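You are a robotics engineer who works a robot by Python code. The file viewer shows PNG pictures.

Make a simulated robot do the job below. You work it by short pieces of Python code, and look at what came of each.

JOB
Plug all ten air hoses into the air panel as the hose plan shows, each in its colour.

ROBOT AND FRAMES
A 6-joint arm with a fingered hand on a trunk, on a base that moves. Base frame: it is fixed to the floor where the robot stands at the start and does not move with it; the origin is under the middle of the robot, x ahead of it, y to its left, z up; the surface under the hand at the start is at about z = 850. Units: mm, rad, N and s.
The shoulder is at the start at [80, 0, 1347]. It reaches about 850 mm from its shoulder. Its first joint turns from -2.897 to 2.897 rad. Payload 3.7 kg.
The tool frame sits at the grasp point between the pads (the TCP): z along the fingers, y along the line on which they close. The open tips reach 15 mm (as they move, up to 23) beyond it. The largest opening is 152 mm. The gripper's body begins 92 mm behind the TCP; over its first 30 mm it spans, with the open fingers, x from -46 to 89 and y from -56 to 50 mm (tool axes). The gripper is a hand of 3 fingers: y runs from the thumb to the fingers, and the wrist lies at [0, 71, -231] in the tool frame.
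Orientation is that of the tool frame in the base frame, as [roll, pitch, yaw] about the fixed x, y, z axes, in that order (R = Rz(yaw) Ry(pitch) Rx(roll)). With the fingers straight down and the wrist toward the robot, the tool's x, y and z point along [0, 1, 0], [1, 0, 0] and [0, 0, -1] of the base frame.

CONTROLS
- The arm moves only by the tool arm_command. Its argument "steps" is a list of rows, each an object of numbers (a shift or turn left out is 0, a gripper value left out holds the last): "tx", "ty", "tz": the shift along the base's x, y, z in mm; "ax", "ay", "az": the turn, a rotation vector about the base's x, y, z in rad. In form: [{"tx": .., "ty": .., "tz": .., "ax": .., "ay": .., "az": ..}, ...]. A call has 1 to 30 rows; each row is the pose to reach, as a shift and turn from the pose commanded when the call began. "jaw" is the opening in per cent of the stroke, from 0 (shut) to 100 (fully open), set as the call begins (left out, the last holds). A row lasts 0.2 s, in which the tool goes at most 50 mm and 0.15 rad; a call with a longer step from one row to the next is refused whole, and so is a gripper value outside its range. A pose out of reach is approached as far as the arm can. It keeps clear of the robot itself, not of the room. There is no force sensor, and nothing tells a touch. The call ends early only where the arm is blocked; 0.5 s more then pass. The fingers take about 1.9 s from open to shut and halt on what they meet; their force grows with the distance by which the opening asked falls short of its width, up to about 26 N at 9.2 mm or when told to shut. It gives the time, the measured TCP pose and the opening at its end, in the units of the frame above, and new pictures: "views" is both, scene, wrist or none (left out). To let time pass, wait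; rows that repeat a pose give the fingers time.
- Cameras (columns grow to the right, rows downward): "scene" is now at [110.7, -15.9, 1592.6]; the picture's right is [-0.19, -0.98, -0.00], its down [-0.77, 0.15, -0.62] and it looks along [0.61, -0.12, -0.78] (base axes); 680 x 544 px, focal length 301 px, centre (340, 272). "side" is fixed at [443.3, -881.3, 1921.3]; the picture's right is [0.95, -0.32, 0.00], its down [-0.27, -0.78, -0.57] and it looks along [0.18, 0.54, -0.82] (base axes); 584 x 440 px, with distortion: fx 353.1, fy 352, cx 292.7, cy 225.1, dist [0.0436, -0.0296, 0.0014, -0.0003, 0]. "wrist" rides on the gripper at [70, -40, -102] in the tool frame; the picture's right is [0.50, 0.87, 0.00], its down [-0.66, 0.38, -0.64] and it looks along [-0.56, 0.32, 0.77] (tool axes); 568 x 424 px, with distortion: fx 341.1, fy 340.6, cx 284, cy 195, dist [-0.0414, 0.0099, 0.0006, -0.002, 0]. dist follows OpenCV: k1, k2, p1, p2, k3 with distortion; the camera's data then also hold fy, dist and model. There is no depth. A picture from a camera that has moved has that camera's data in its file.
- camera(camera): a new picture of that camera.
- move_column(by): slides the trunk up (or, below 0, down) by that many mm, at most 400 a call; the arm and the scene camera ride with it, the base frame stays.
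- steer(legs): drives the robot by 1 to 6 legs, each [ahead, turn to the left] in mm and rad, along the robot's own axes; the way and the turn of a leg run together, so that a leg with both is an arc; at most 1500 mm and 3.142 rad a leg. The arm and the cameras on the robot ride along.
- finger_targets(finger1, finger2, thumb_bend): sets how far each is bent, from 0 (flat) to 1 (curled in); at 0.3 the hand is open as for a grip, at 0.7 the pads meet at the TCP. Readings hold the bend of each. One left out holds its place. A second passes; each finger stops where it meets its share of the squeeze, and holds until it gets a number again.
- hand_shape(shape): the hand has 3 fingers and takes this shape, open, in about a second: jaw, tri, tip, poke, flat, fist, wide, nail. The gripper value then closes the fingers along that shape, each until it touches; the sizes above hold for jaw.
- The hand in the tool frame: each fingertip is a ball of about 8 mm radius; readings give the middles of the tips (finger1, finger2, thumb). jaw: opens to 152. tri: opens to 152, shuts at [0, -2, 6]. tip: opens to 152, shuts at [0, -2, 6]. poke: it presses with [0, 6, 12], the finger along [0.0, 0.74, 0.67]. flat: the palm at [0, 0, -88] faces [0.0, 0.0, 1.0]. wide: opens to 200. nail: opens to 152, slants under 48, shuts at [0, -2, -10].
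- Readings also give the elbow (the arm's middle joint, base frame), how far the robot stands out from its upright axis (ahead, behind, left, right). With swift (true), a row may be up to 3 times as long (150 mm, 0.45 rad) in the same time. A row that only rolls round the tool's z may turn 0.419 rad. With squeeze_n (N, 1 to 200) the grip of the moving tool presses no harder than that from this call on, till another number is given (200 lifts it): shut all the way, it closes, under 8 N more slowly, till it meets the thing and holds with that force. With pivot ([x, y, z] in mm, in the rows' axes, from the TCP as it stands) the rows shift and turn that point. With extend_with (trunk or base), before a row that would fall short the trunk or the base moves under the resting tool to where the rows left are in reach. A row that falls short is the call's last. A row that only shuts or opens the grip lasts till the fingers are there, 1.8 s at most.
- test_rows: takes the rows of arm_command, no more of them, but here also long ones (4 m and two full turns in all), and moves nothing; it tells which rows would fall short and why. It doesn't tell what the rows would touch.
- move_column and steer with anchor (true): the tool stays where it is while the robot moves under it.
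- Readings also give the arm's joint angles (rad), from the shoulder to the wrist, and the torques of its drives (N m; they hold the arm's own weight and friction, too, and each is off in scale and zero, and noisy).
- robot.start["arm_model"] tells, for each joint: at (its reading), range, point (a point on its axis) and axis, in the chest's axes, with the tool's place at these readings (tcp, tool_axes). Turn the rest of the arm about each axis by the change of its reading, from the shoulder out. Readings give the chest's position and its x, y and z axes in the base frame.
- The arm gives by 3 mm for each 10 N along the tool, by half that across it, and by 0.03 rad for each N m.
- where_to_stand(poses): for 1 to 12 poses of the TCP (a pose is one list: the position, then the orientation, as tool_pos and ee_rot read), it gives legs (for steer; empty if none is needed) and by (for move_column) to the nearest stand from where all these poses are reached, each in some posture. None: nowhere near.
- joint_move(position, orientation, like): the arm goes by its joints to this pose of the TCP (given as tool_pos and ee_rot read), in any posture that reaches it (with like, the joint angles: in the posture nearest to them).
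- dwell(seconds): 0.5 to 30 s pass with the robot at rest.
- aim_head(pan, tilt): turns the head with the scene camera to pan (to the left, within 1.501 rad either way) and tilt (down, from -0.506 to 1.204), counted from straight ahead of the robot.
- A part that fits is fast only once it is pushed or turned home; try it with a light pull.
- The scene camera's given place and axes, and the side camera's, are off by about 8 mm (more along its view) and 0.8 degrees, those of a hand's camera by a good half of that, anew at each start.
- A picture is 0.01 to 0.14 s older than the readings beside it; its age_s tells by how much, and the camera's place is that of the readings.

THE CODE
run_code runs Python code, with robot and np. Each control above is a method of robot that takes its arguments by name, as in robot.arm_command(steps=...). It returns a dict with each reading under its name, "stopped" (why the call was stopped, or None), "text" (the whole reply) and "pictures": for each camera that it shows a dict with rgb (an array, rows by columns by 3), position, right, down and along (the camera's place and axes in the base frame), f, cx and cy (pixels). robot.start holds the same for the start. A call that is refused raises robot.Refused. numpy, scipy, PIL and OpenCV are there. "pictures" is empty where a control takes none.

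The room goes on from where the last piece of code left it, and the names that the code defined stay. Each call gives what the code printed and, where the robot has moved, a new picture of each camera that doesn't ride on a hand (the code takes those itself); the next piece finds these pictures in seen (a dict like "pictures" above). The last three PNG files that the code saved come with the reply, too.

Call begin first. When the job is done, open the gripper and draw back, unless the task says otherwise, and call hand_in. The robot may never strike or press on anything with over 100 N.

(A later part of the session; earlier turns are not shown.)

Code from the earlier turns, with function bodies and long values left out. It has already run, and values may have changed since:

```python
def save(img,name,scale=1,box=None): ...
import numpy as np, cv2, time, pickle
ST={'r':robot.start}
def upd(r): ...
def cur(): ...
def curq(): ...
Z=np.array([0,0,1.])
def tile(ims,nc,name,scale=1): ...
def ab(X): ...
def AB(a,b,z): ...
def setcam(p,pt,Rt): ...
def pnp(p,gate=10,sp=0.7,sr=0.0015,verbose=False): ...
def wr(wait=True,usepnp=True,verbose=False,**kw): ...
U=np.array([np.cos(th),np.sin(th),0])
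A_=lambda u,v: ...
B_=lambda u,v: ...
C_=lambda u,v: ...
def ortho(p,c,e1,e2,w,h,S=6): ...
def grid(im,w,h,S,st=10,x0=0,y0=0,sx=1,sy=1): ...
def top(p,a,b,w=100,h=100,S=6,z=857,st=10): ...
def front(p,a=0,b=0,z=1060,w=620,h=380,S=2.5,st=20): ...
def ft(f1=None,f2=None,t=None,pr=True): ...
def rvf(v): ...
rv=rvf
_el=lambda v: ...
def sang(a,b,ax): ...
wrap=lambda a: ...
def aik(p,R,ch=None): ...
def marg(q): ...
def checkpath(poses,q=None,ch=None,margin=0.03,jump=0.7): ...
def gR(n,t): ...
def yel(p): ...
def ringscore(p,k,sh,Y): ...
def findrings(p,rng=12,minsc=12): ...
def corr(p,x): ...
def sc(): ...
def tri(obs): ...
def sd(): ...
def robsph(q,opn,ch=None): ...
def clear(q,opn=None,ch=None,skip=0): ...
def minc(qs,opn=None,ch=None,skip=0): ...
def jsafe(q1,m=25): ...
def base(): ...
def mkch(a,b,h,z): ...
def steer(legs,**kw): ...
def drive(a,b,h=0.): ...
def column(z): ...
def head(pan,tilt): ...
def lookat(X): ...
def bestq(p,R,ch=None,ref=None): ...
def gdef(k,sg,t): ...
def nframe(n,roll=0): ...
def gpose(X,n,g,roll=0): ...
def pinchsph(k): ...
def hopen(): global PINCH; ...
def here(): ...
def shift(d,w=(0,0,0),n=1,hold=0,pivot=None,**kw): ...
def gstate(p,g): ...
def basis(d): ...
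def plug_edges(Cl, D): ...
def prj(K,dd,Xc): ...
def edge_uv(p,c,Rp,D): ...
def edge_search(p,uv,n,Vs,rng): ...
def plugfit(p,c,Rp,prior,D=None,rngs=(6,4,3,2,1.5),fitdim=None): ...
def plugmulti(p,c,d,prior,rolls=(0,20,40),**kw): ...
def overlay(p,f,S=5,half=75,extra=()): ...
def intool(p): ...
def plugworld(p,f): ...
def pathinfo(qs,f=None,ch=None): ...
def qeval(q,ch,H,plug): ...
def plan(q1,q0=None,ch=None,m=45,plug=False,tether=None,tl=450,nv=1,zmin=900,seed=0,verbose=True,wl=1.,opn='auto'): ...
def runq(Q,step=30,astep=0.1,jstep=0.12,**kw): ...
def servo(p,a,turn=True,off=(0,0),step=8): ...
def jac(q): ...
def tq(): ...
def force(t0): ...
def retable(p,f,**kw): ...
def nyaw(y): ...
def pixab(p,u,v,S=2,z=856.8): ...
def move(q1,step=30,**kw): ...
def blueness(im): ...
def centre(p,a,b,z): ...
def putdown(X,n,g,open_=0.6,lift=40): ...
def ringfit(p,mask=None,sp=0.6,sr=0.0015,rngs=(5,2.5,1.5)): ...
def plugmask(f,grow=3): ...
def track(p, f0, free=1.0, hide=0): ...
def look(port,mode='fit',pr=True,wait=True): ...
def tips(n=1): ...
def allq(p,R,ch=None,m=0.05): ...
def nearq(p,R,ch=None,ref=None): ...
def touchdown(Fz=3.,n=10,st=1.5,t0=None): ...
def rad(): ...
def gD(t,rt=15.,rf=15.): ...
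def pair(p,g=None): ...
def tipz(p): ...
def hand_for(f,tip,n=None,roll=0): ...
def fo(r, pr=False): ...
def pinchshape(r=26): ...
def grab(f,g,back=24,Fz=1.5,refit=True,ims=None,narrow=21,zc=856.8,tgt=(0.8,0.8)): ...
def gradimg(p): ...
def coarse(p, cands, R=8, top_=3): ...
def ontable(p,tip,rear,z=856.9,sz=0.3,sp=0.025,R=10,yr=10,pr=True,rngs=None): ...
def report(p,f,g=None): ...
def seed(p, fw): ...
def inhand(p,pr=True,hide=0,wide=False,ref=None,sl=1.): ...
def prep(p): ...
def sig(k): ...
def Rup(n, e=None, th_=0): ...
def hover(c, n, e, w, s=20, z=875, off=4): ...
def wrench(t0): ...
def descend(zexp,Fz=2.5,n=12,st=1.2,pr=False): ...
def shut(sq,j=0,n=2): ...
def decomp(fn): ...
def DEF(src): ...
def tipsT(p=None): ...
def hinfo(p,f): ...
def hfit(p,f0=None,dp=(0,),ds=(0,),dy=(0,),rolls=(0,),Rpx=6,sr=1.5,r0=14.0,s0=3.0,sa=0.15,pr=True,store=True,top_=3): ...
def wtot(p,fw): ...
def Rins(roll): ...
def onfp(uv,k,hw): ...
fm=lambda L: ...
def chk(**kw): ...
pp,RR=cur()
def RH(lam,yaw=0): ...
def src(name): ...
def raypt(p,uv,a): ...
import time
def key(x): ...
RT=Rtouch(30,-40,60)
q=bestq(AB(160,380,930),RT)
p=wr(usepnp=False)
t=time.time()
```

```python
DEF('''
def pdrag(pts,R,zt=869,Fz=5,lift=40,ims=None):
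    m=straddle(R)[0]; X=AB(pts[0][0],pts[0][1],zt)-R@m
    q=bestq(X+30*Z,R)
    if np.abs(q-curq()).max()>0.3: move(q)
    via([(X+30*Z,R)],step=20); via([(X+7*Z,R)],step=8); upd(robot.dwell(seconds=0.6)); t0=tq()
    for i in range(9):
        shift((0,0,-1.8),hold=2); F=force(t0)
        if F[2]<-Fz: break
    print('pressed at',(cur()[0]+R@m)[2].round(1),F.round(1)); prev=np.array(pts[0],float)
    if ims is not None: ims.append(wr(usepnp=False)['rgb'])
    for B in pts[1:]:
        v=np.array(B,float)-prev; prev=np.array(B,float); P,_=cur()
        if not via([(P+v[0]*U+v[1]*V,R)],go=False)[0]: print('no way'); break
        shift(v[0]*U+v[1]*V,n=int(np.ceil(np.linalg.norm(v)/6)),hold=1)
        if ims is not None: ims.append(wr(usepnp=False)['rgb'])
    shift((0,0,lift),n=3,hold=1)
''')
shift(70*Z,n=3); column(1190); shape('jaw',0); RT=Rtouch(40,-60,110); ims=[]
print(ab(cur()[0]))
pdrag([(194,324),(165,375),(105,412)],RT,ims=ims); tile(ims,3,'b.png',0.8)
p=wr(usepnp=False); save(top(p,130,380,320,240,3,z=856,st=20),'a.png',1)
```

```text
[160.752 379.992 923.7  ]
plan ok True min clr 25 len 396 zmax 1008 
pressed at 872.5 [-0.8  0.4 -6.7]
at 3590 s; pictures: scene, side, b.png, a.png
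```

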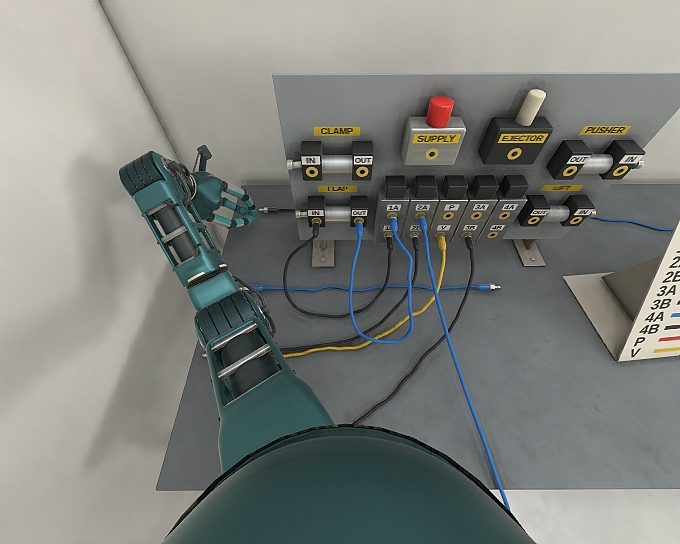

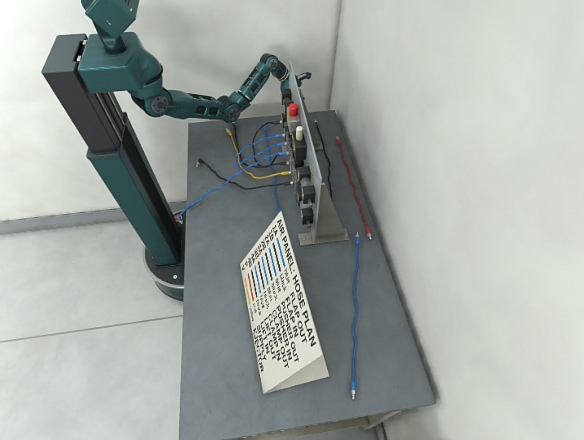

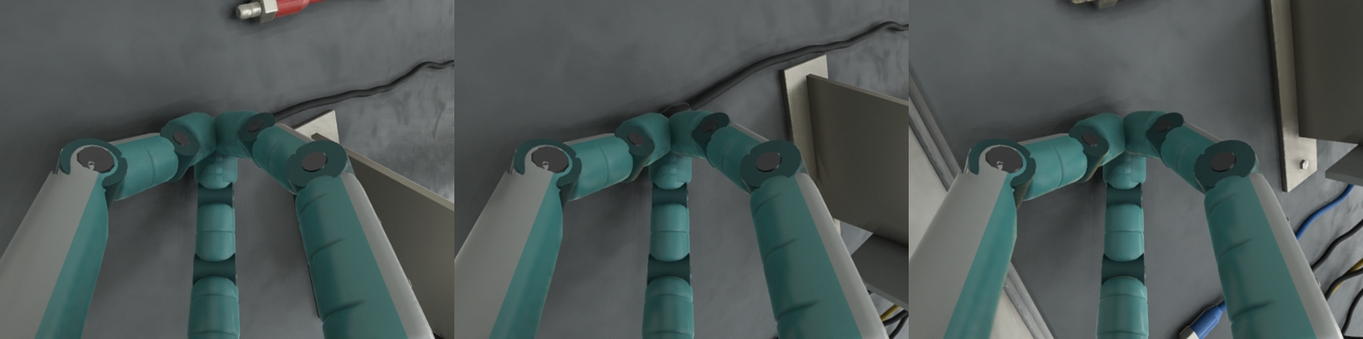

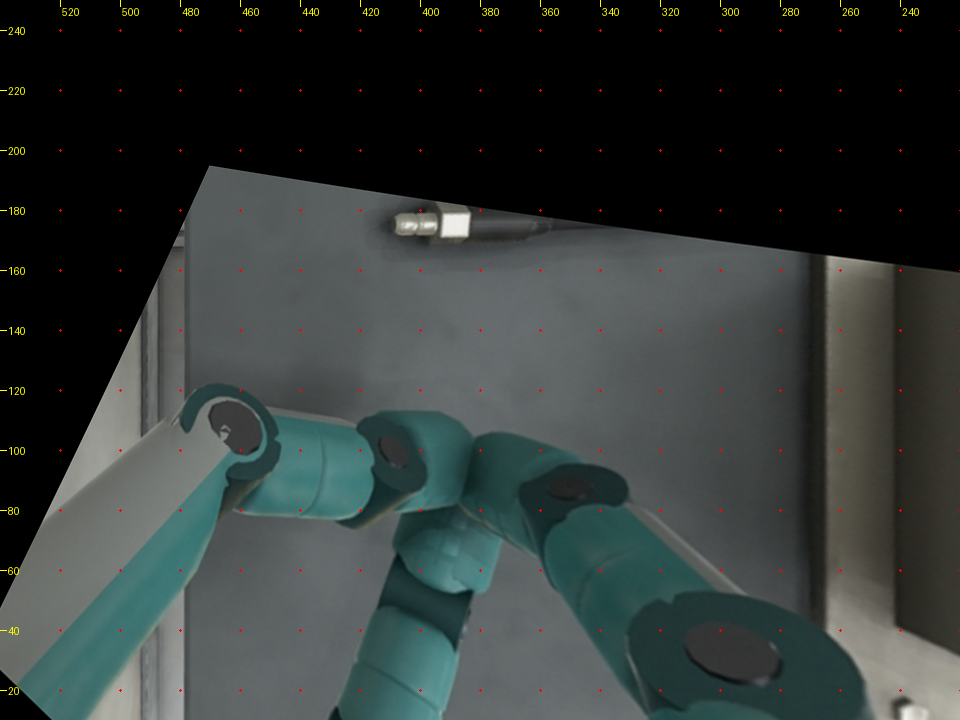

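```python
for yw in (105,120,135,150):
  for c in ((175,420),(160,420),(145,420)):
    d=np.array([np.cos(np.radians(yw)),np.sin(np.radians(yw))]); tp=np.array(c)+36*d
    print(yw,c,end=' '); picksearch(tuple(tp),tuple(tp-53*d),(-532,),(200,),(1260,1190,1150,1120,1080),gs='B',top_=1)
print('lean'); 
for l in (5,10,15,20):
  X,R=pickposes((175,450),(175,397),'B',26)[1]; R1=rv(np.cross(-Z,U)*np.radians(l))@R
  for z0 in (1190,1120):
    ch=mkch(-532,200,0,z0); q=bestq(X,R1,ch)
    if q is not None: c=clear(q,24,ch); c.pop('table'); k=min(c,key=c.get); print(l,z0,round(qm(q),2),k,round(c[k]))
grabsearch(175,370,90,(-532,),(200,),(1260,1190,1120))
```

```text
105 (175, 420) none
105 (160, 420) none
105 (145, 420) none
120 (175, 420) none
120 (160, 420) none
120 (145, 420) (26.2, 'B', -532, 200, 0, 1080, 0.06, 'panel', 53)
135 (175, 420) none
135 (160, 420) (24.9, 'B', -532, 200, 0, 1080, 0.05, 'panel', 40)
135 (145, 420) (38.5, 'B', -532, 200, 0, 1080, 0.18, 'panel', 43)
150 (175, 420) none
150 (160, 420) (34.6, 'B', -532, 200, 0, 1080, 0.15, 'panel', 28)
150 (145, 420) (40.0, 'B', -532, 200, 0, 1150, 0.22, 'panel', 32)
lean
20 1120 0.16 panel 50
(6.1, 2, -1, -532, 200, 0, 1190, 0.16, 'panel', -10)
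(1.7, 2, -1, -532, 200, 0, 1120, 0.13, 'panel', -11)
at 3590 s; pictures: none, as the robot has not moved
```

```python
for B in ((-450,160),(-470,175)):
 print(B)
 for yw in (90,105,120):
  for c in ((175,390),(175,425),(160,425),(200,425)):
    d=np.array([np.cos(np.radians(yw)),np.sin(np.radians(yw))]); tp=np.array(c)+36*d
    print(yw,c,end=' '); picksearch(tuple(tp),tuple(tp-53*d),B[:1],B[1:],(1260,1190,1150,1120,1080),gs='B',top_=1)
 o=touchsearch(252,262,872,B[:1],B[1:],(1190,1120),leans=(40,50,60,65),azs=range(-100,0,10),top_=2)
```

```text
(-450, 160)
90 (175, 390) (25.3, 'B', -450, 160, 0, 1120, 0.14, 'panel', 11)
90 (175, 425) none
90 (160, 425) (30.3, 'B', -450, 160, 0, 1120, 0.1, 'panel', 34)
90 (200, 425) none
105 (175, 390) (28.3, 'B', -450, 160, 0, 1120, 0.22, 'panel', 8)
105 (175, 425) (35.0, 'B', -450, 160, 0, 1080, 0.15, 'panel', 28)
105 (160, 425) (40.0, 'B', -450, 160, 0, 1150, 0.22, 'panel', 34)
105 (200, 425) none
120 (175, 390) (23.0, 'B', -450, 160, 0, 1190, 0.31, 'panel', 3)
120 (175, 425) (40.0, 'B', -450, 160, 0, 1150, 0.24, 'panel', 25)
120 (160, 425) (40.0, 'B', -450, 160, 0, 1190, 0.28, 'panel', 29)
120 (200, 425) (25.3, 'B', -450, 160, 0, 1080, 0.1, 'panel', 16)
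(37.5, -450, 160, 1120, 60, -60, 30, 0.21, 'panel', 23, 5)
(33.8, -450, 160, 1120, 65, -60, 30, 0.15, 'panel', 27, 0)
(-470, 175)
90 (175, 390) (23.6, 'B', -470, 175, 0, 1080, 0.05, 'panel', 19)
90 (175, 425) none
90 (160, 425) none
90 (200, 425) none
105 (175, 390) (34.9, 'B', -470, 175, 0, 1080, 0.21, 'panel', 15)
105 (175, 425) (24.9, 'B', -470, 175, 0, 1080, 0.05, 'panel', 37)
105 (160, 425) (37.9, 'B', -470, 175, 0, 1080, 0.18, 'panel', 42)
105 (200, 425) none
120 (175, 390) (30.2, 'B', -470, 175, 0, 1190, 0.24, 'panel', 10)
120 (175, 425) (40.0, 'B', -470, 175, 0, 1080, 0.2, 'panel', 32)
120 (160, 425) (40.0, 'B', -470, 175, 0, 1190, 0.22, 'panel', 36)
120 (200, 425) none
(35.4, -470, 175, 1120, 50, -60, 30, 0.22, 'panel', 20, 8)
(32.8, -470, 175, 1190, 60, -60, 60, 0.19, 'panel', 20, 1)
at 3590 s; pictures: none, as the robot has not moved
```

```python
ims=[]
pdrag([(175,374),(171,422)],RT,ims=ims,lift=35)
p=wr(usepnp=False); save(top(p,170,400,260,200,3.5,z=856,st=20),'a.png',1); tile(ims,2,'b.png',0.8)
```

```text
plan ok True min clr 40 len 91 zmax 931 
pressed at 871.6 [-0.4  0.5 -6.3]
at 3602 s; pictures: scene, side, a.png, b.png
```

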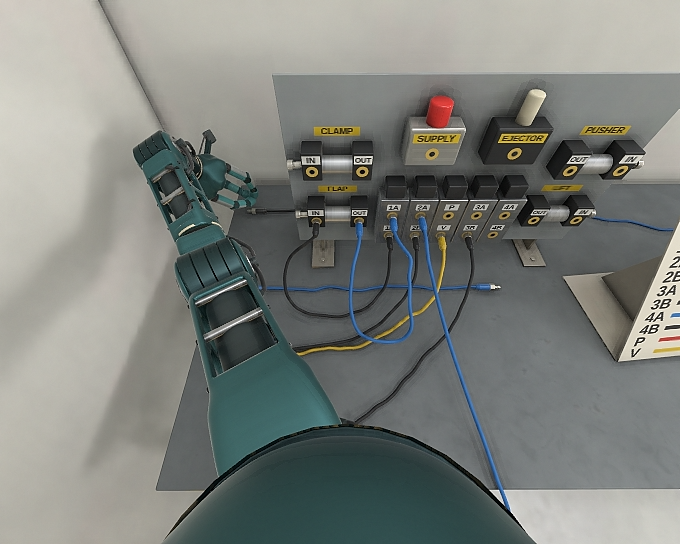

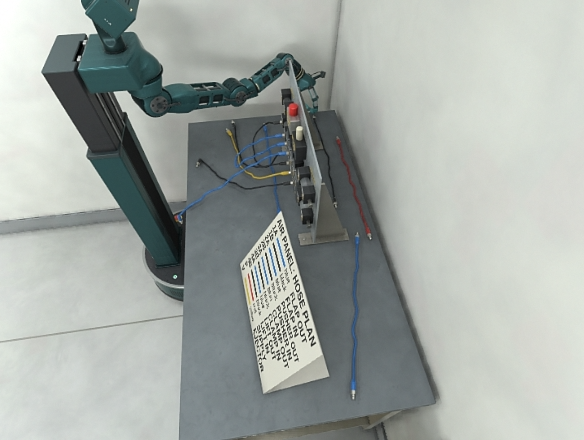

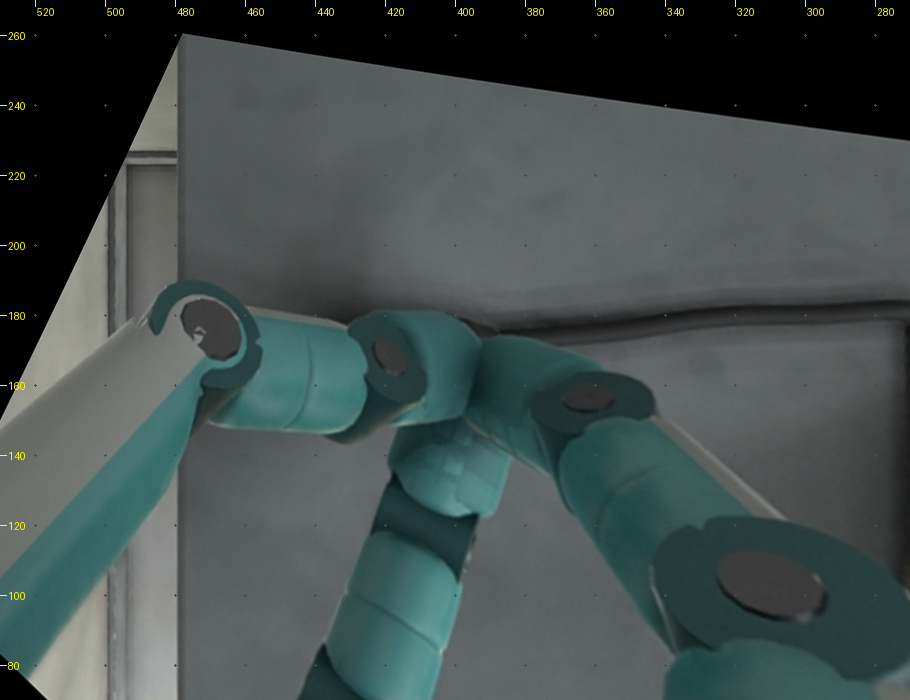

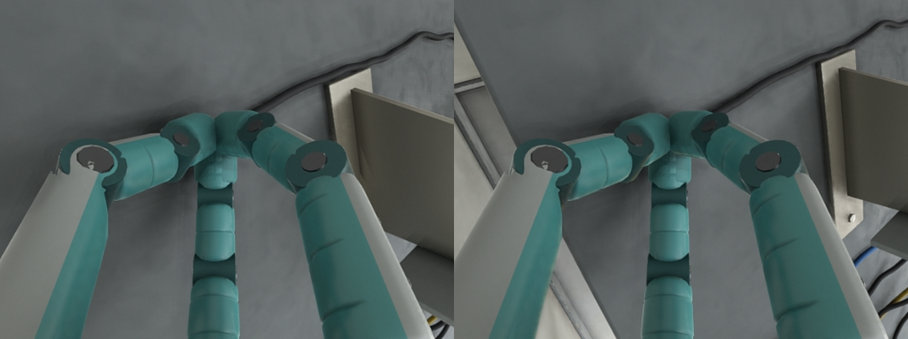

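```python
m=straddle(RT)[0]; P=lambda a,b,z:AB(a,b,z)-RT@m
ps=[(P(200,426,895),RT),(P(200,426,861),RT),(P(166,428,861),RT),(P(172,428,900),RT),(P(130,400,925),RT)]
ok=via(ps,go=False); print(ok[0])
if not ok[0]:
    shift(60*Z,n=3); column(1125); ok=via(ps,go=False); print(ok[0])
print(minc(ok[1],0))
via(ps,step=7); upd(robot.dwell(seconds=0.5))
p=wr(usepnp=False); save(top(p,170,400,260,200,3.5,z=856,st=20),'a.png',1)
```

```text
via: unreachable at 1 of 11 [-0.54  1.23  0.44 -0.4  -1.01  2.66]
False
via: unreachable at 2 of 11 None
False
(np.float64(38.54071817160036), 'table')
via: unreachable at 4 of 30 None
Traceback (most recent call last):
  File "code483", line 7, in <module>
    via(ps,step=7); upd(robot.dwell(seconds=0.5))
    ~~~^^^^^^^^^^^
Halt
at 3604 s; pictures: scene, side
```

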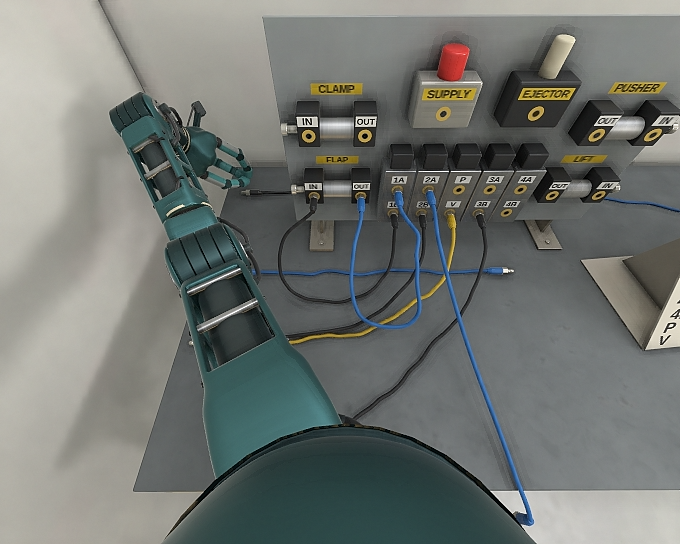

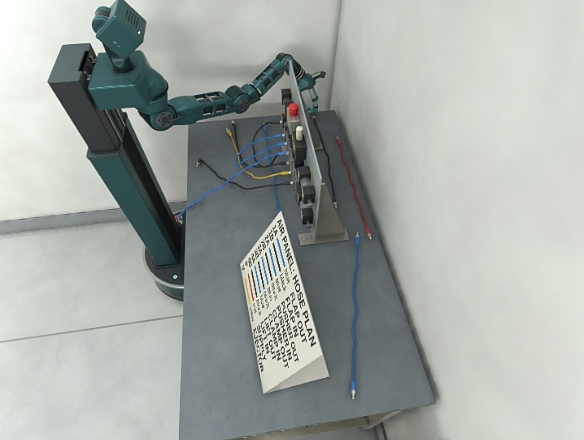

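```python
DEF('''
def sweepok(q,path,opn=24,m=15):
    w=(1e9,)
    for A,B in zip(path[:-1],path[1:]):
        for t in np.linspace(0,1,7):
            x=np.array(A)+(np.array(B)-np.array(A))*t; c=clear(q,opn,mkch(x[0],x[1],0,x[2])); k=min(c,key=c.get)
            if c[k]<w[0]: w=(round(c[k]),k,x.round(0))
    print('sweep',w); return w[0]>m
''')
q=bestq(AB(120,420,930),Rtouch(30,-40,90)); print(q); move(q)
B=base(); assert sweepok(curq(),[(B[0],B[1],B[3]),(B[0],B[1],1467),(-720,B[1],1467)])
column(1467); toa(-720,False)
gostand(-640,160,1467); print(base())
```

```text
[-0.549  0.928  1.461 -0.36  -1.458  2.836]
plan ok True min clr 38 len 56 zmax 931 
sweep (37, 'table', array([-533.,  197., 1127.]))
plan ok True min clr 93 len 367 zmax 1269 
base [-639.765  159.897    0.008 1463.9  ]
(np.float64(-639.7646191202156), np.float64(159.89688773266673), np.float64(0.00757850998963594), np.float64(1463.9))
at 3622 s; pictures: scene, side
```

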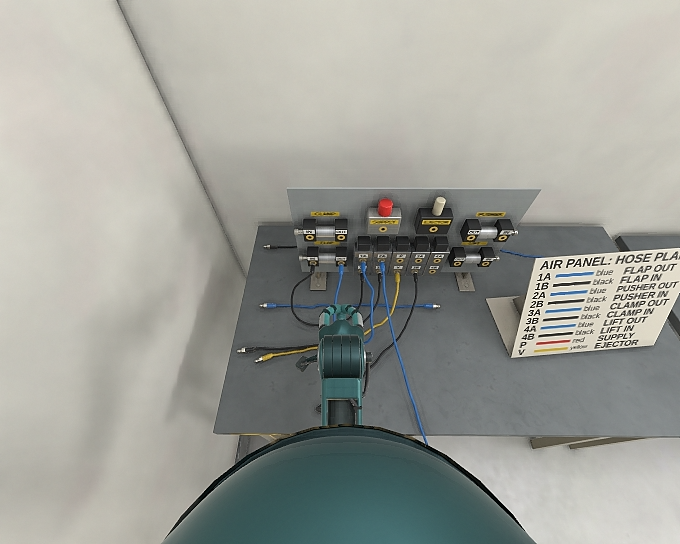

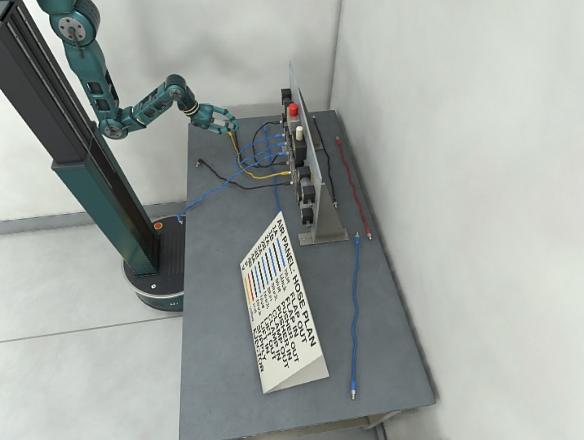

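```python
ch=mkch(-452,160,0,1180); d=np.array([np.cos(np.radians(112)),np.sin(np.radians(112))]); tp=np.array((160,408))+36*d
X,R=pickposes(tuple(tp),tuple(tp-53*d),'B',26)[1]; print(bestq(X,R,ch))
for l in (10,15,20,25):
    RN=rv(np.cross(-Z,nyaw(np.radians(-10)))*np.radians(l))@R; m=straddle(RN)[0]
    qs=[bestq(AB(*x)-RN@m,RN,ch) for x in ((200,426,895),(200,426,861),(166,428,861),(140,420,930))]
    print(l,[None if q is None else (round(qm(q),2),round(clear(q,0,ch)['panel'])) for q in qs])
    if all(q is not None and qm(q)>0.12 for q in qs): break
qL=qs[-1]; B=base()
assert sweepok(qL,[(B[0],160,1467),(-452,160,1467),(-452,160,1180)])
move(qL); toa(-452,False); column(1180); print(base(),ab(cur()[0]))
```

```text
[-0.541  0.989  0.924 -0.644 -1.61  -2.066]
10 [(np.float64(0.26), 38), (np.float64(0.22), 37), (np.float64(0.38), 51), (np.float64(0.21), 56)]
sweep (56, 'panel', array([-452.,  160., 1324.]))
plan ok True min clr 59 len 332 zmax 1217 
(np.float64(-451.96932043123076), np.float64(161.72603789462), np.float64(0.00718485387794221), np.float64(1182.6)) [139.98  423.911 936.8  ]
at 3636 s; pictures: scene, side
```

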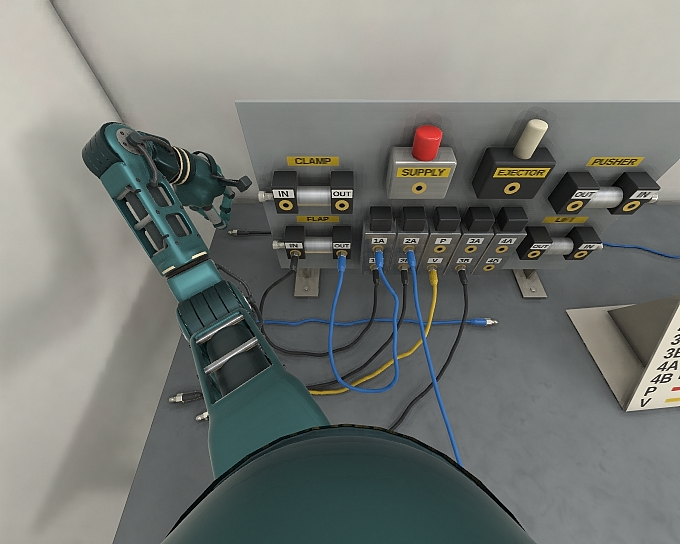

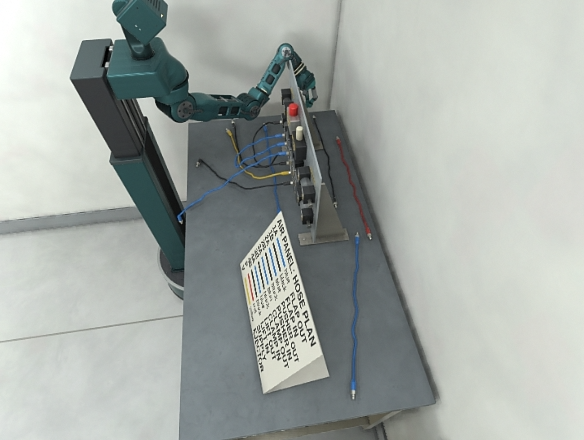

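```python
p=wr(usepnp=False); save(top(p,170,400,260,200,3.5,z=856,st=20),'b.png',0.7)
P=lambda a,b,z:AB(a,b,z)-RN@m
via([(P(200,426,895),RN),(P(200,426,861),RN),(P(166,428,861),RN),(P(172,428,900),RN),(P(140,420,915),RN)],step=7); shape('nail',24)
p=wr(usepnp=False); save(top(p,170,400,260,200,3.5,z=856,st=20),'a.png',1)
```

```text
at 3649 s; pictures: scene, side, b.png, a.png
```

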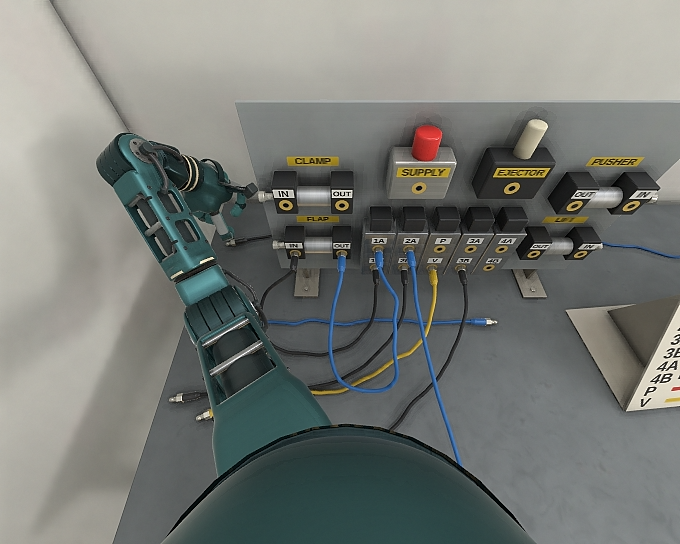

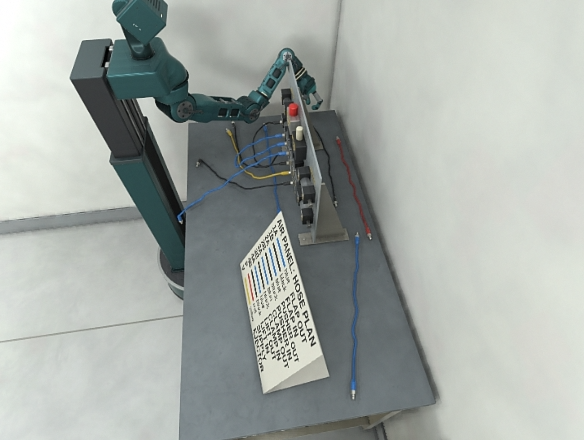

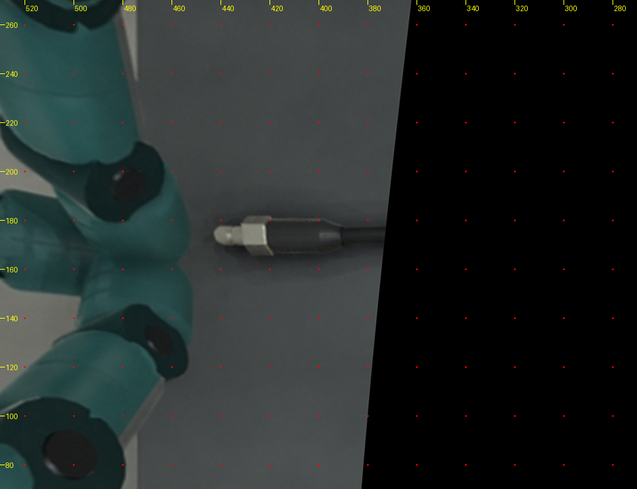

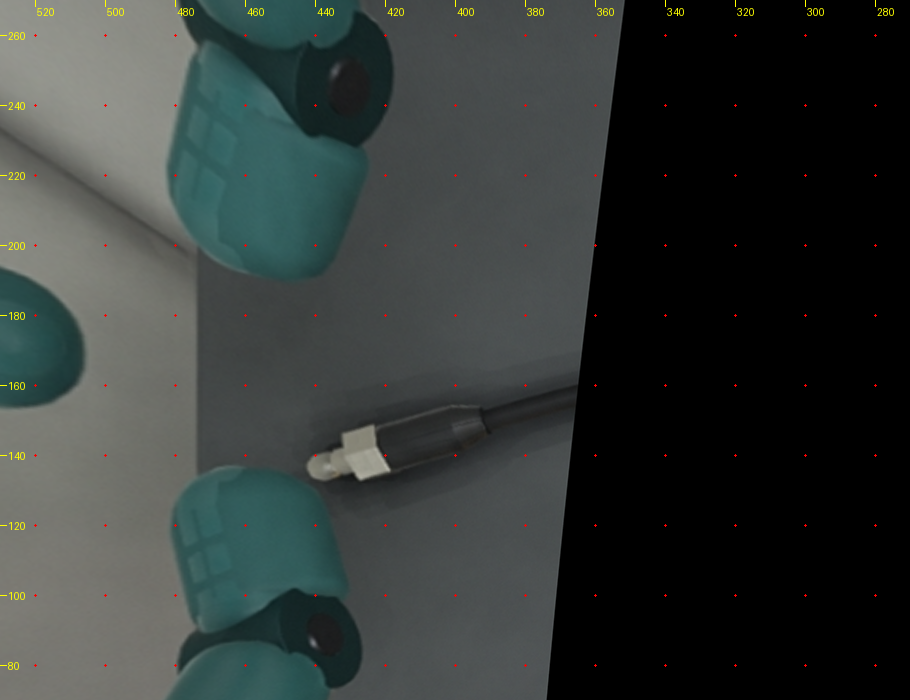

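```python
tip=(136,442); rear=(150,391)
for X,R in pickposes(tip,rear,'B',26):
    q=bestq(X,R); print(round(qm(q),2),{k:round(v) for k,v in clear(q,24).items() if v<70})
p,fw=gohover(tip,rear,'B'); save(top(p,145,410,200,160,4,z=857,st=20),'a.png',0.8)
if fw['score']>0.45:
    p,f=pickto(fw,s=26.5); save(p['rgb'],'b.png',1.2)
```

```text
0.23 {'table': 17, 'panel': 28, 'plate': 40, 'gusL': 60, 'gusL2': 57}
0.3 {'table': -19, 'panel': 28, 'plate': 41, 'gusL': 60, 'gusL2': 57}
plan ok True min clr 32 len 89 zmax 919 
table plug c [139.4 426.7 857. ] yaw 106.4 pitch -0.4 score 0.73 n 56 [0.9, 0.76, 0.65, 0.75]
touch at cmd z 846.1 [-0.3 -0.  -3.3]
tcp z 847.8
opening 16.6 [[15.9, 9.1, -10.1], [-13.3, 8.6, -9.4], [0.0, -14.2, -9.8]]
opening 11.5 [[15.3, 8.7, -10.4], [-9.2, 5.3, -11.6], [-0.6, -9.6, -12.2]]
opening 8.0 [[15.3, 8.7, -10.4], [-6.9, 4.5, -10.9], [0.1, -7.9, -12.5]]
hand: pivot 1.0 side 5.5 s 29.3 out 1.0 offw 3.3 | tips s [28.1 22.8 37. ] r [11. 11. 10.] score 0.83 n 46 [0.8, 0.89, 0.73, 0.99]
pinch s 25.5
at 3663 s; pictures: scene, side, a.png, b.png
```

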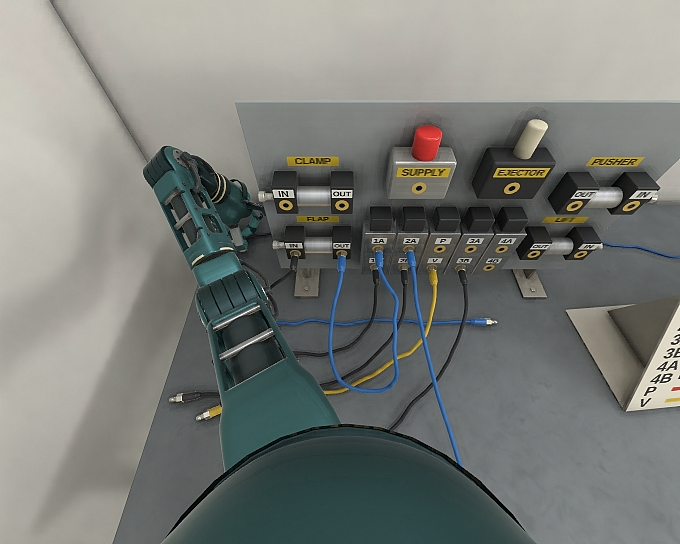

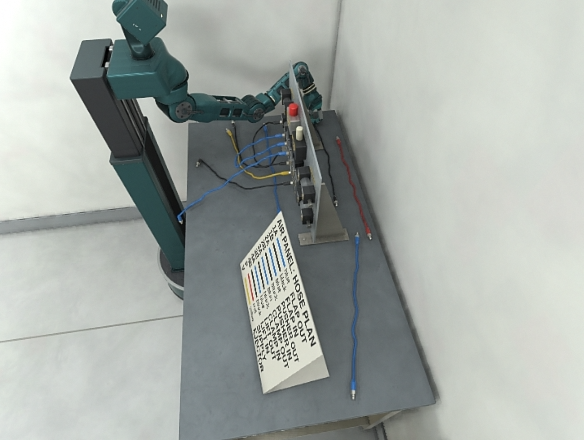

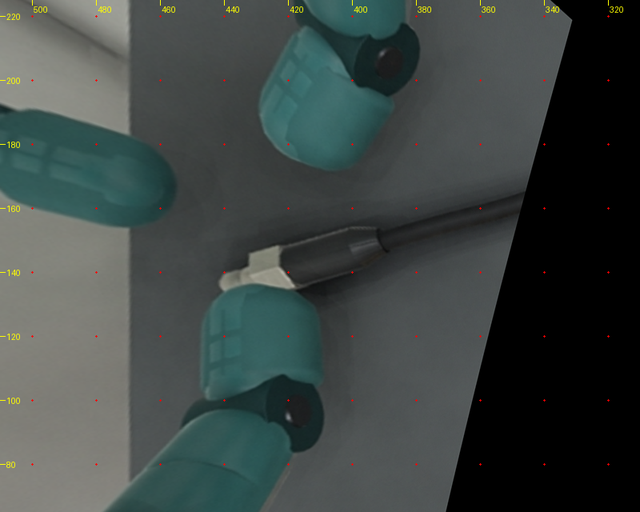

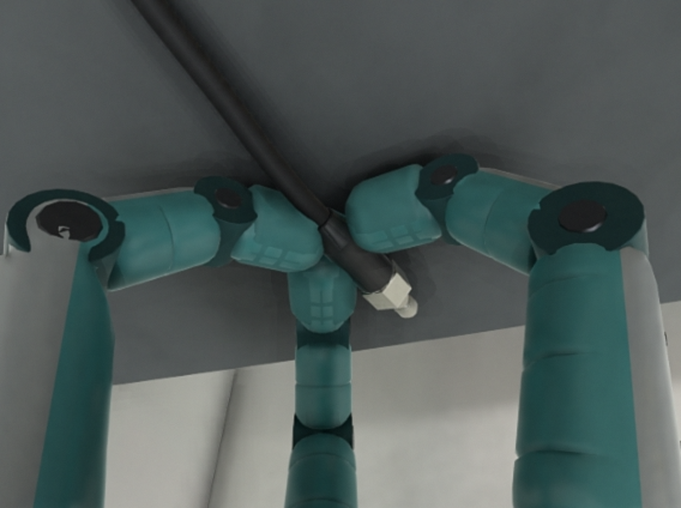

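```python
DEF('''
def pp(wps,step=13,**kw):
    ps=plugplan(wps,**kw)
    if ps is None: raise Halt()
    r=via(ps,go=False)
    if not r[0]: raise Halt()
    c=minc(r[1][2:] if len(r[1])>3 else r[1],12); print('clr',c)
    if c[0]<12: raise Halt()
    via(ps,step=step,astep=0.06)
def slowcol(z,st=35):
    while abs(z-base()[3])>3:
        B=base(); dz=float(np.clip(z-B[3],-st,st)); upd(robot.move_column(by=dz))
        if abs(base()[3]-B[3])<1: break
''')
shift((0,0,25),n=3); slowcol(1250)
P=ab(cur()[0]); print(P)
pp([((150,420,P[2]+15),(-0.15,1,0.45))],cm=20)
slowcol(1360); P=ab(cur()[0])
pp([((150,425,P[2]+15),(-0.1,0.8,0.8))],cm=20)
slowcol(1467); P=ab(cur()[0])
pp([((150,425,P[2]+15),(-0.05,0.5,1))],cm=20)
p,f=hchk(); save(p['rgb'],'b.png',1.0)
```

```text
[154.341 402.19  947.2  ]
[150. 420. 962.] dev 20 q [-0.53  1.14  0.78 -0.62 -1.85 -1.82] qm 0.15 z-axis [-0.07  0.08 -0.99]
clr (np.float64(25.347205128248717), 'panel')
[ 150.  425. 1089.] dev 35 q [-0.5   1.14  0.87 -0.53 -1.9  -1.82] qm 0.11 z-axis [-0.08  0.18 -0.98]
clr (np.float64(35.085642316532386), 'plate')
[ 150.  425. 1208.] dev 20 q [-0.25  1.22  0.61  0.15 -1.78 -1.89] qm 0.09 z-axis [-0.37  0.63 -0.68]
clr (np.float64(45.694140239227124), 'wall')
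hand: pivot 0.0 side 5.5 s 31.8 out 3.5 offw 1.6 | tips s [30.5 25.7 39.2] r [13.6 10.4  9.5] score 0.69 n 49 [0.69, 0.66, 0.7, 1.0]
at 3680 s; pictures: scene, side, b.png
```

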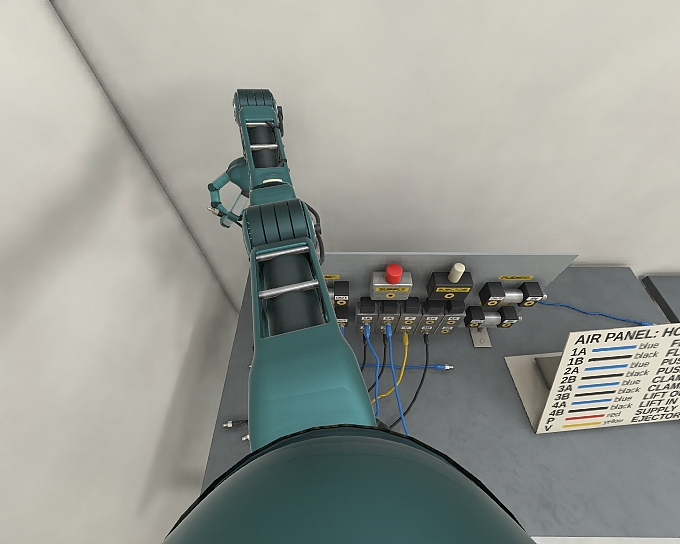

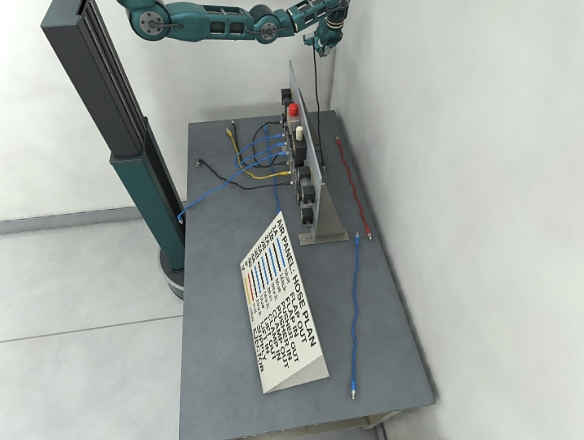

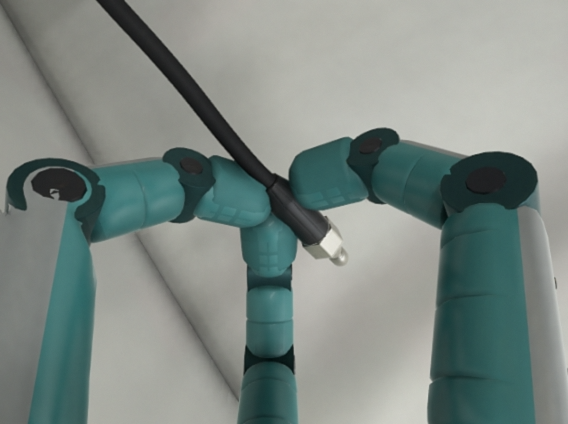

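```python
W=[((150,430,1290),(0,0.45,1)),((150,435,1370),(0,0.3,1)),((140,435,1445),(0,0,1))]
for yw in (70,50,30):
    ps=plugplan(W,last=RH(88,yw))
    if ps:
        r=via(ps,go=False); print(yw,r[0],minc(r[1],12))
```

```text
no pose at 2
no pose at 2
no pose at 2
at 3680 s; pictures: none, as the robot has not moved
```

```python
ps=plugplan(W)
if ps:
    r=via(ps,go=False); print(r[0],minc(r[1],12),min(selfclr(q) for q in r[1]))
for yw in (70,50,30,10):
  for l in (80,90,100,110):
    q=bestq(AB(140,435,1445),RH(l,yw)); print(yw,l,None if q is None else (q.round(2),round(qm(q),2),round(min(clear(q,12).values()))))
```

```text
[ 150.  430. 1290.] dev 0 q [-0.15  1.26  0.62  0.55 -1.82 -1.87] qm 0.10 z-axis [-0.4   0.83 -0.37]
[ 150.  435. 1370.] dev 20 q [-0.09  1.13  1.05  0.84 -1.75 -1.85] qm 0.25 z-axis [-0.34  0.92 -0.2 ]
[ 140.  435. 1445.] dev 20 q [-0.09  1.34  0.82  0.94 -1.79 -1.97] qm 0.22 z-axis [-0.47  0.87 -0.17]
True (np.float64(31.64252129790364), 'wall') 406.701673620945
70 80 None
70 90 None
70 100 (array([-0.1 ,  0.83,  1.8 ,  0.93, -1.83, -0.46]), np.float64(0.18), 50)
70 110 (array([-0.1 ,  0.74,  1.8 ,  1.01, -1.62, -0.53]), np.float64(0.39), 49)
50 80 None
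50 90 None
50 100 (array([-0.24,  0.74,  2.09,  0.56, -1.83, -0.19]), np.float64(0.18), 73)
50 110 (array([-0.23,  0.62,  2.09,  0.59, -1.57, -0.25]), np.float64(0.44), 77)
30 80 None
30 90 None
30 100 (array([-0.46,  0.7 ,  2.21,  0.05, -1.86, -0.01]), np.float64(0.14), 97)
30 110 (array([-0.46,  0.58,  2.21,  0.06, -1.56, -0.02]), np.float64(0.36), 108)
10 80 None
10 90 None
10 100 (array([-0.69,  0.72,  2.13, -0.46, -1.84,  0.15]), np.float64(0.17), 93)
10 110 (array([-0.69,  0.61,  2.13, -0.49, -1.56,  0.2 ]), np.float64(0.44), 91)
at 3680 s; pictures: none, as the robot has not moved
```

```python
W=[((150,430,1280),(0,0.45,1)),((150,435,1340),(0,0.35,1)),((145,435,1400),(0,0.2,1)),((135,435,1450),(0,0,1))]
pp(W,last=RH(103,60)); upd(robot.dwell(seconds=2))
p,f=hchk(); save(p['rgb'],'b.png',1.0)
```

```text
[ 150.  430. 1280.] dev 0 q [-0.15  0.93  1.35  0.48 -1.92 -1.48] qm 0.09 z-axis [-0.07  0.91 -0.41]
[ 150.  435. 1340.] dev 20 q [-0.11  0.71  1.71  0.71 -1.68 -1.08] qm 0.33 z-axis [0.21 0.98 0.01]
[ 145.  435. 1400.] dev 20 q [-0.11  0.74  1.8   0.77 -1.67 -0.89] qm 0.34 z-axis [0.27 0.95 0.14]
[ 135.  435. 1450.] dev 0 q [-0.16  0.75  1.99  0.78 -1.77 -0.31] qm 0.24 z-axis [0.49 0.84 0.22]
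clr (np.float64(37.46126100514877), 'plate')
hand: pivot 0.7 side 5.2 s 32.8 out 4.8 offw 1.2 | tips s [31.7 26.8 39.9] r [14.1 10.4 10.1] score 0.52 n 54 [0.41, 0.52, 0.58, 0.95]
at 3690 s; pictures: scene, side, b.png
```

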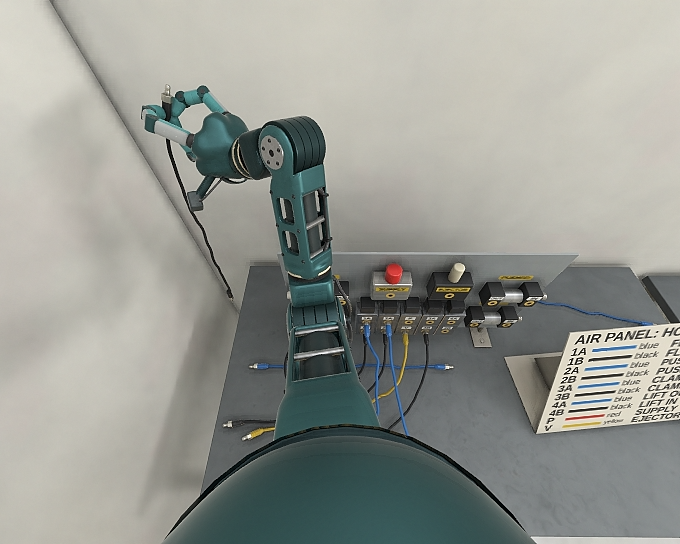

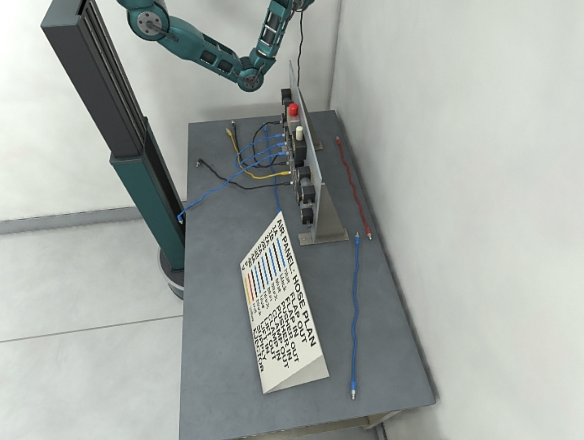

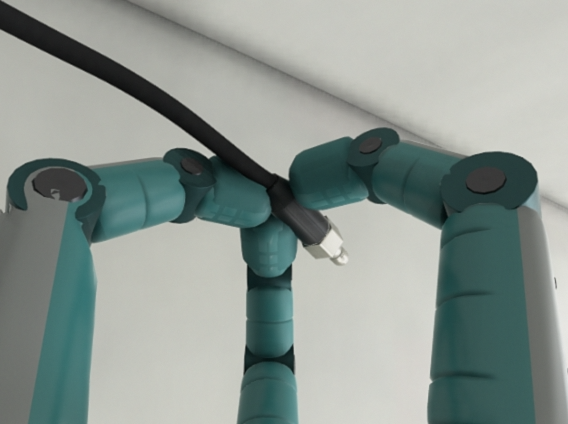

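```python
B=base(); assert sweepok(curq(),[(B[0],B[1],B[3]),(-872,B[1],B[3])],12)
for a in (-560,-700,-872): toa(a,False); upd(robot.dwell(seconds=0.8))
print(ab(cur()[0])); save(sc()['rgb'],'a.png',1.0)
pp([((-305,300,1460),(0,0,1)),((-305,100,1460),(0,0,1)),((-305,-130,1460),(0,0,1)),((-300,-300,1450),(0,0,1)),((-295,-420,1430),(0,0,1))],step=16)
upd(robot.dwell(seconds=1.5)); p,f=hchk(); save(p['rgb'],'b.png',1.0)
```

```text
sweep (65, 'plate', array([-452.,  162., 1466.]))
[-282.444  432.307 1449.6  ]
[-305.  300. 1460.] dev 20 q [ 0.11  0.58  2.3   0.71 -1.67 -0.56] qm 0.27 z-axis [0.58 0.74 0.35]
[-305.  100. 1460.] dev 20 q [ 0.59  0.63  2.23  0.85 -1.67 -0.88] qm 0.34 z-axis [0.72 0.64 0.27]
[-305. -130. 1460.] dev 20 q [ 0.95  0.74  1.85  0.91 -1.5  -0.99] qm 0.51 z-axis [0.88 0.34 0.33]
[-300. -300. 1450.] dev 0 q [ 1.04  1.05  1.43  0.55 -1.64 -0.94] qm 0.37 z-axis [ 1.   -0.    0.01]
[-295. -420. 1430.] dev 0 q [ 1.03  1.15  1.08  0.29 -1.32 -0.81] qm 0.38 z-axis [ 0.94 -0.34  0.01]
clr (np.float64(204.80276102058957), 'wallL')
hand: pivot 3.3 side 3.8 s 34.9 out 4.6 offw 1.2 | tips s [34.7 28.7 41.4] r [13.6 11.2  9.8] score 0.59 n 52 [0.59, 0.56, 0.68, 0.08]
at 3717 s; pictures: scene, side, a.png, b.png
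```

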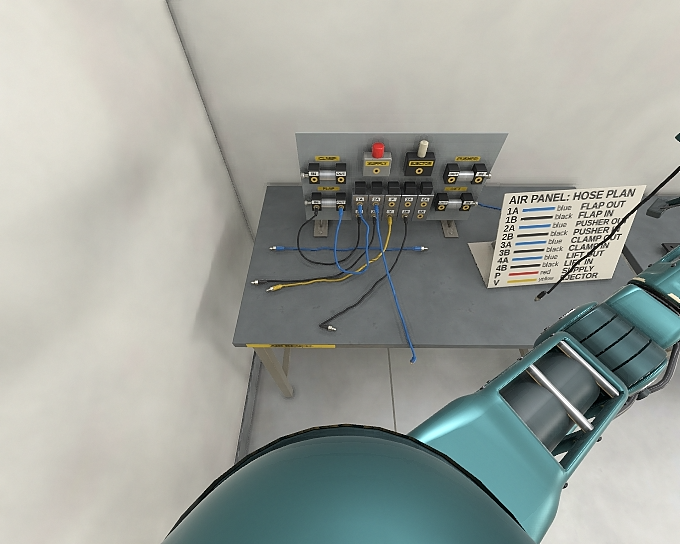

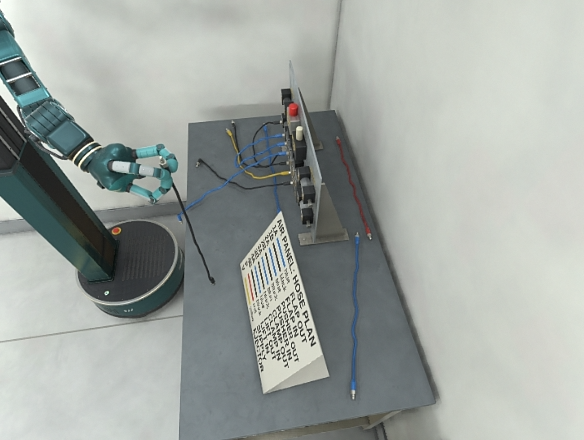

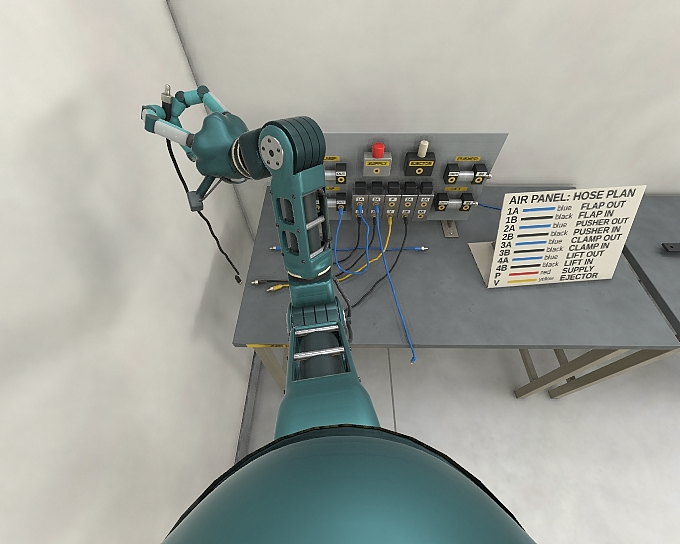

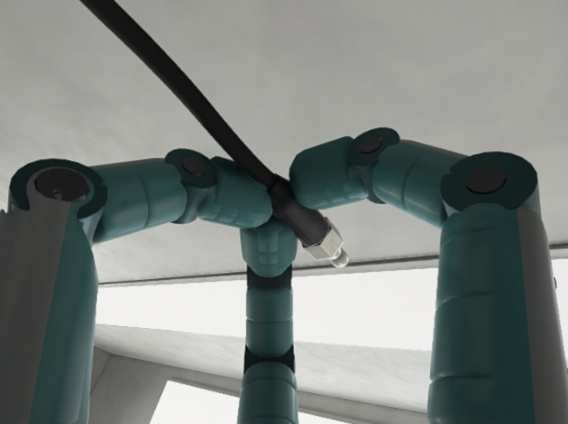

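```python
pp([((-292,-405,1385),(0,0.05,1)),((-260,-320,1335),(0.1,0.25,1)),((-215,-215,1235),(0.3,0.4,1)),((-180,-140,1120),(0.5,0.4,1)),((-160,-115,1020),(0.7,0.2,0.8))],step=14,last=RH(52,0))
upd(robot.dwell(seconds=1)); p,f=hchk(); save(p['rgb'],'b.png',1.0)
for h in (0,-0.5,-1.0):
  print(h,[(b0,insmarg('4B',35,mkch(-650,b0,h,1467))) for b0 in (-100,-200,-300)])
```

```text
no pose at 4
Traceback (most recent call last):
  File "code493", line 1, in <module>
    pp([((-292,-405,1385),(0,0.05,1)),((-260,-320,1335),(0.1,0.25,1)),((-215,-215,1235),(0.3,0.4,1)),((-180,-140,1120),(0.5,0.4,1)),((-160,-115,1020),(0.7,0.2,0.8))],step=14,last=RH(52,0))
    ~~^^^^^^^^^^^^^^^^^^^^^^^^^^^^^^^^^^^^^^^^^^^^^^^^^^^^^^^^^^^^^^^^^^^^^^^^^^^^^^^^^^^^^^^^^^^^^^^^^^^^^^^^^^^^^^^^^^^^^^^^^^^^^^^^^^^^^^^^^^^^^^^^^^^^^^^^^^^^^^^^^^^^^^^^^^^^^^^^^^^^^^
Halt
at 3717 s; pictures: none, as the robot has not moved
```

```python
pp([((-292,-405,1385),(0,0.05,1)),((-260,-320,1335),(0.1,0.25,1)),((-215,-215,1235),(0.3,0.4,1)),((-190,-150,1130),(0.5,0.4,1))],step=14)
upd(robot.dwell(seconds=1)); save(sc()['rgb'],'a.png',1.0)
DEF('''
def anchordrive(a,b,go=True):
    a0,b0,h0,z0=base(); an=np.arctan2(b-b0,a-a0); dd=np.hypot(a-a0,b-b0)
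    if abs(an)>np.pi/2: an=wrap(an+np.pi); dd=-dd
    X,R=cur(); S=[(a0,b0,h0+(an-h0)*t) for t in np.linspace(0,1,4)]+[(a0+(a-a0)*t,b0+(b-b0)*t,an) for t in np.linspace(0,1,6)]+[(a,b,an*t) for t in np.linspace(1,0,4)]
    out=[]; qp=curq()
    for s in S:
        ch=mkch(*s,z0); q=bestq(X,R,ch)
        if q is None or np.abs(q-qp).max()>1.0: print('no way at',np.round(s,2)); return False
        out.append((round(float(qm(q)),2),round(min(clear(q,12,ch).values())),round(selfclr(q,12,ch)))); qp=q
    print(np.array(out).min(0))
    if min(o[0] for o in out)<0.05 or min(o[1] for o in out)<30: return False
    if go:
        steer([[0,float(an-h0)],[float(dd),0],[0,float(-an)]],anchor=True); print(base(),ab(cur()[0]))
    return True
''')
anchordrive(-680,-200,go=False)
```

```text
[-292. -405. 1385.] dev 0 q [ 1.07  1.07  1.02  0.47 -1.16 -1.07] qm 0.34 z-axis [ 0.98 -0.18  0.07]
[-260. -320. 1335.] dev 0 q [ 0.92  0.83  1.39  0.24 -1.18 -1.07] qm 0.56 z-axis [ 0.99 -0.15 -0.  ]
[-215. -215. 1235.] dev 0 q [ 0.67  0.62  1.52 -0.12 -1.14 -0.98] qm 0.64 z-axis [ 0.97 -0.17 -0.16]
[-190. -150. 1130.] dev 0 q [ 0.58  0.62  1.31 -0.1  -1.16 -1.09] qm 0.51 z-axis [ 0.92  0.01 -0.4 ]
clr (np.float64(161.16519265379), 'card')
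[  0.13 163.    74.  ]
at 3728 s; pictures: scene, side, a.png
```

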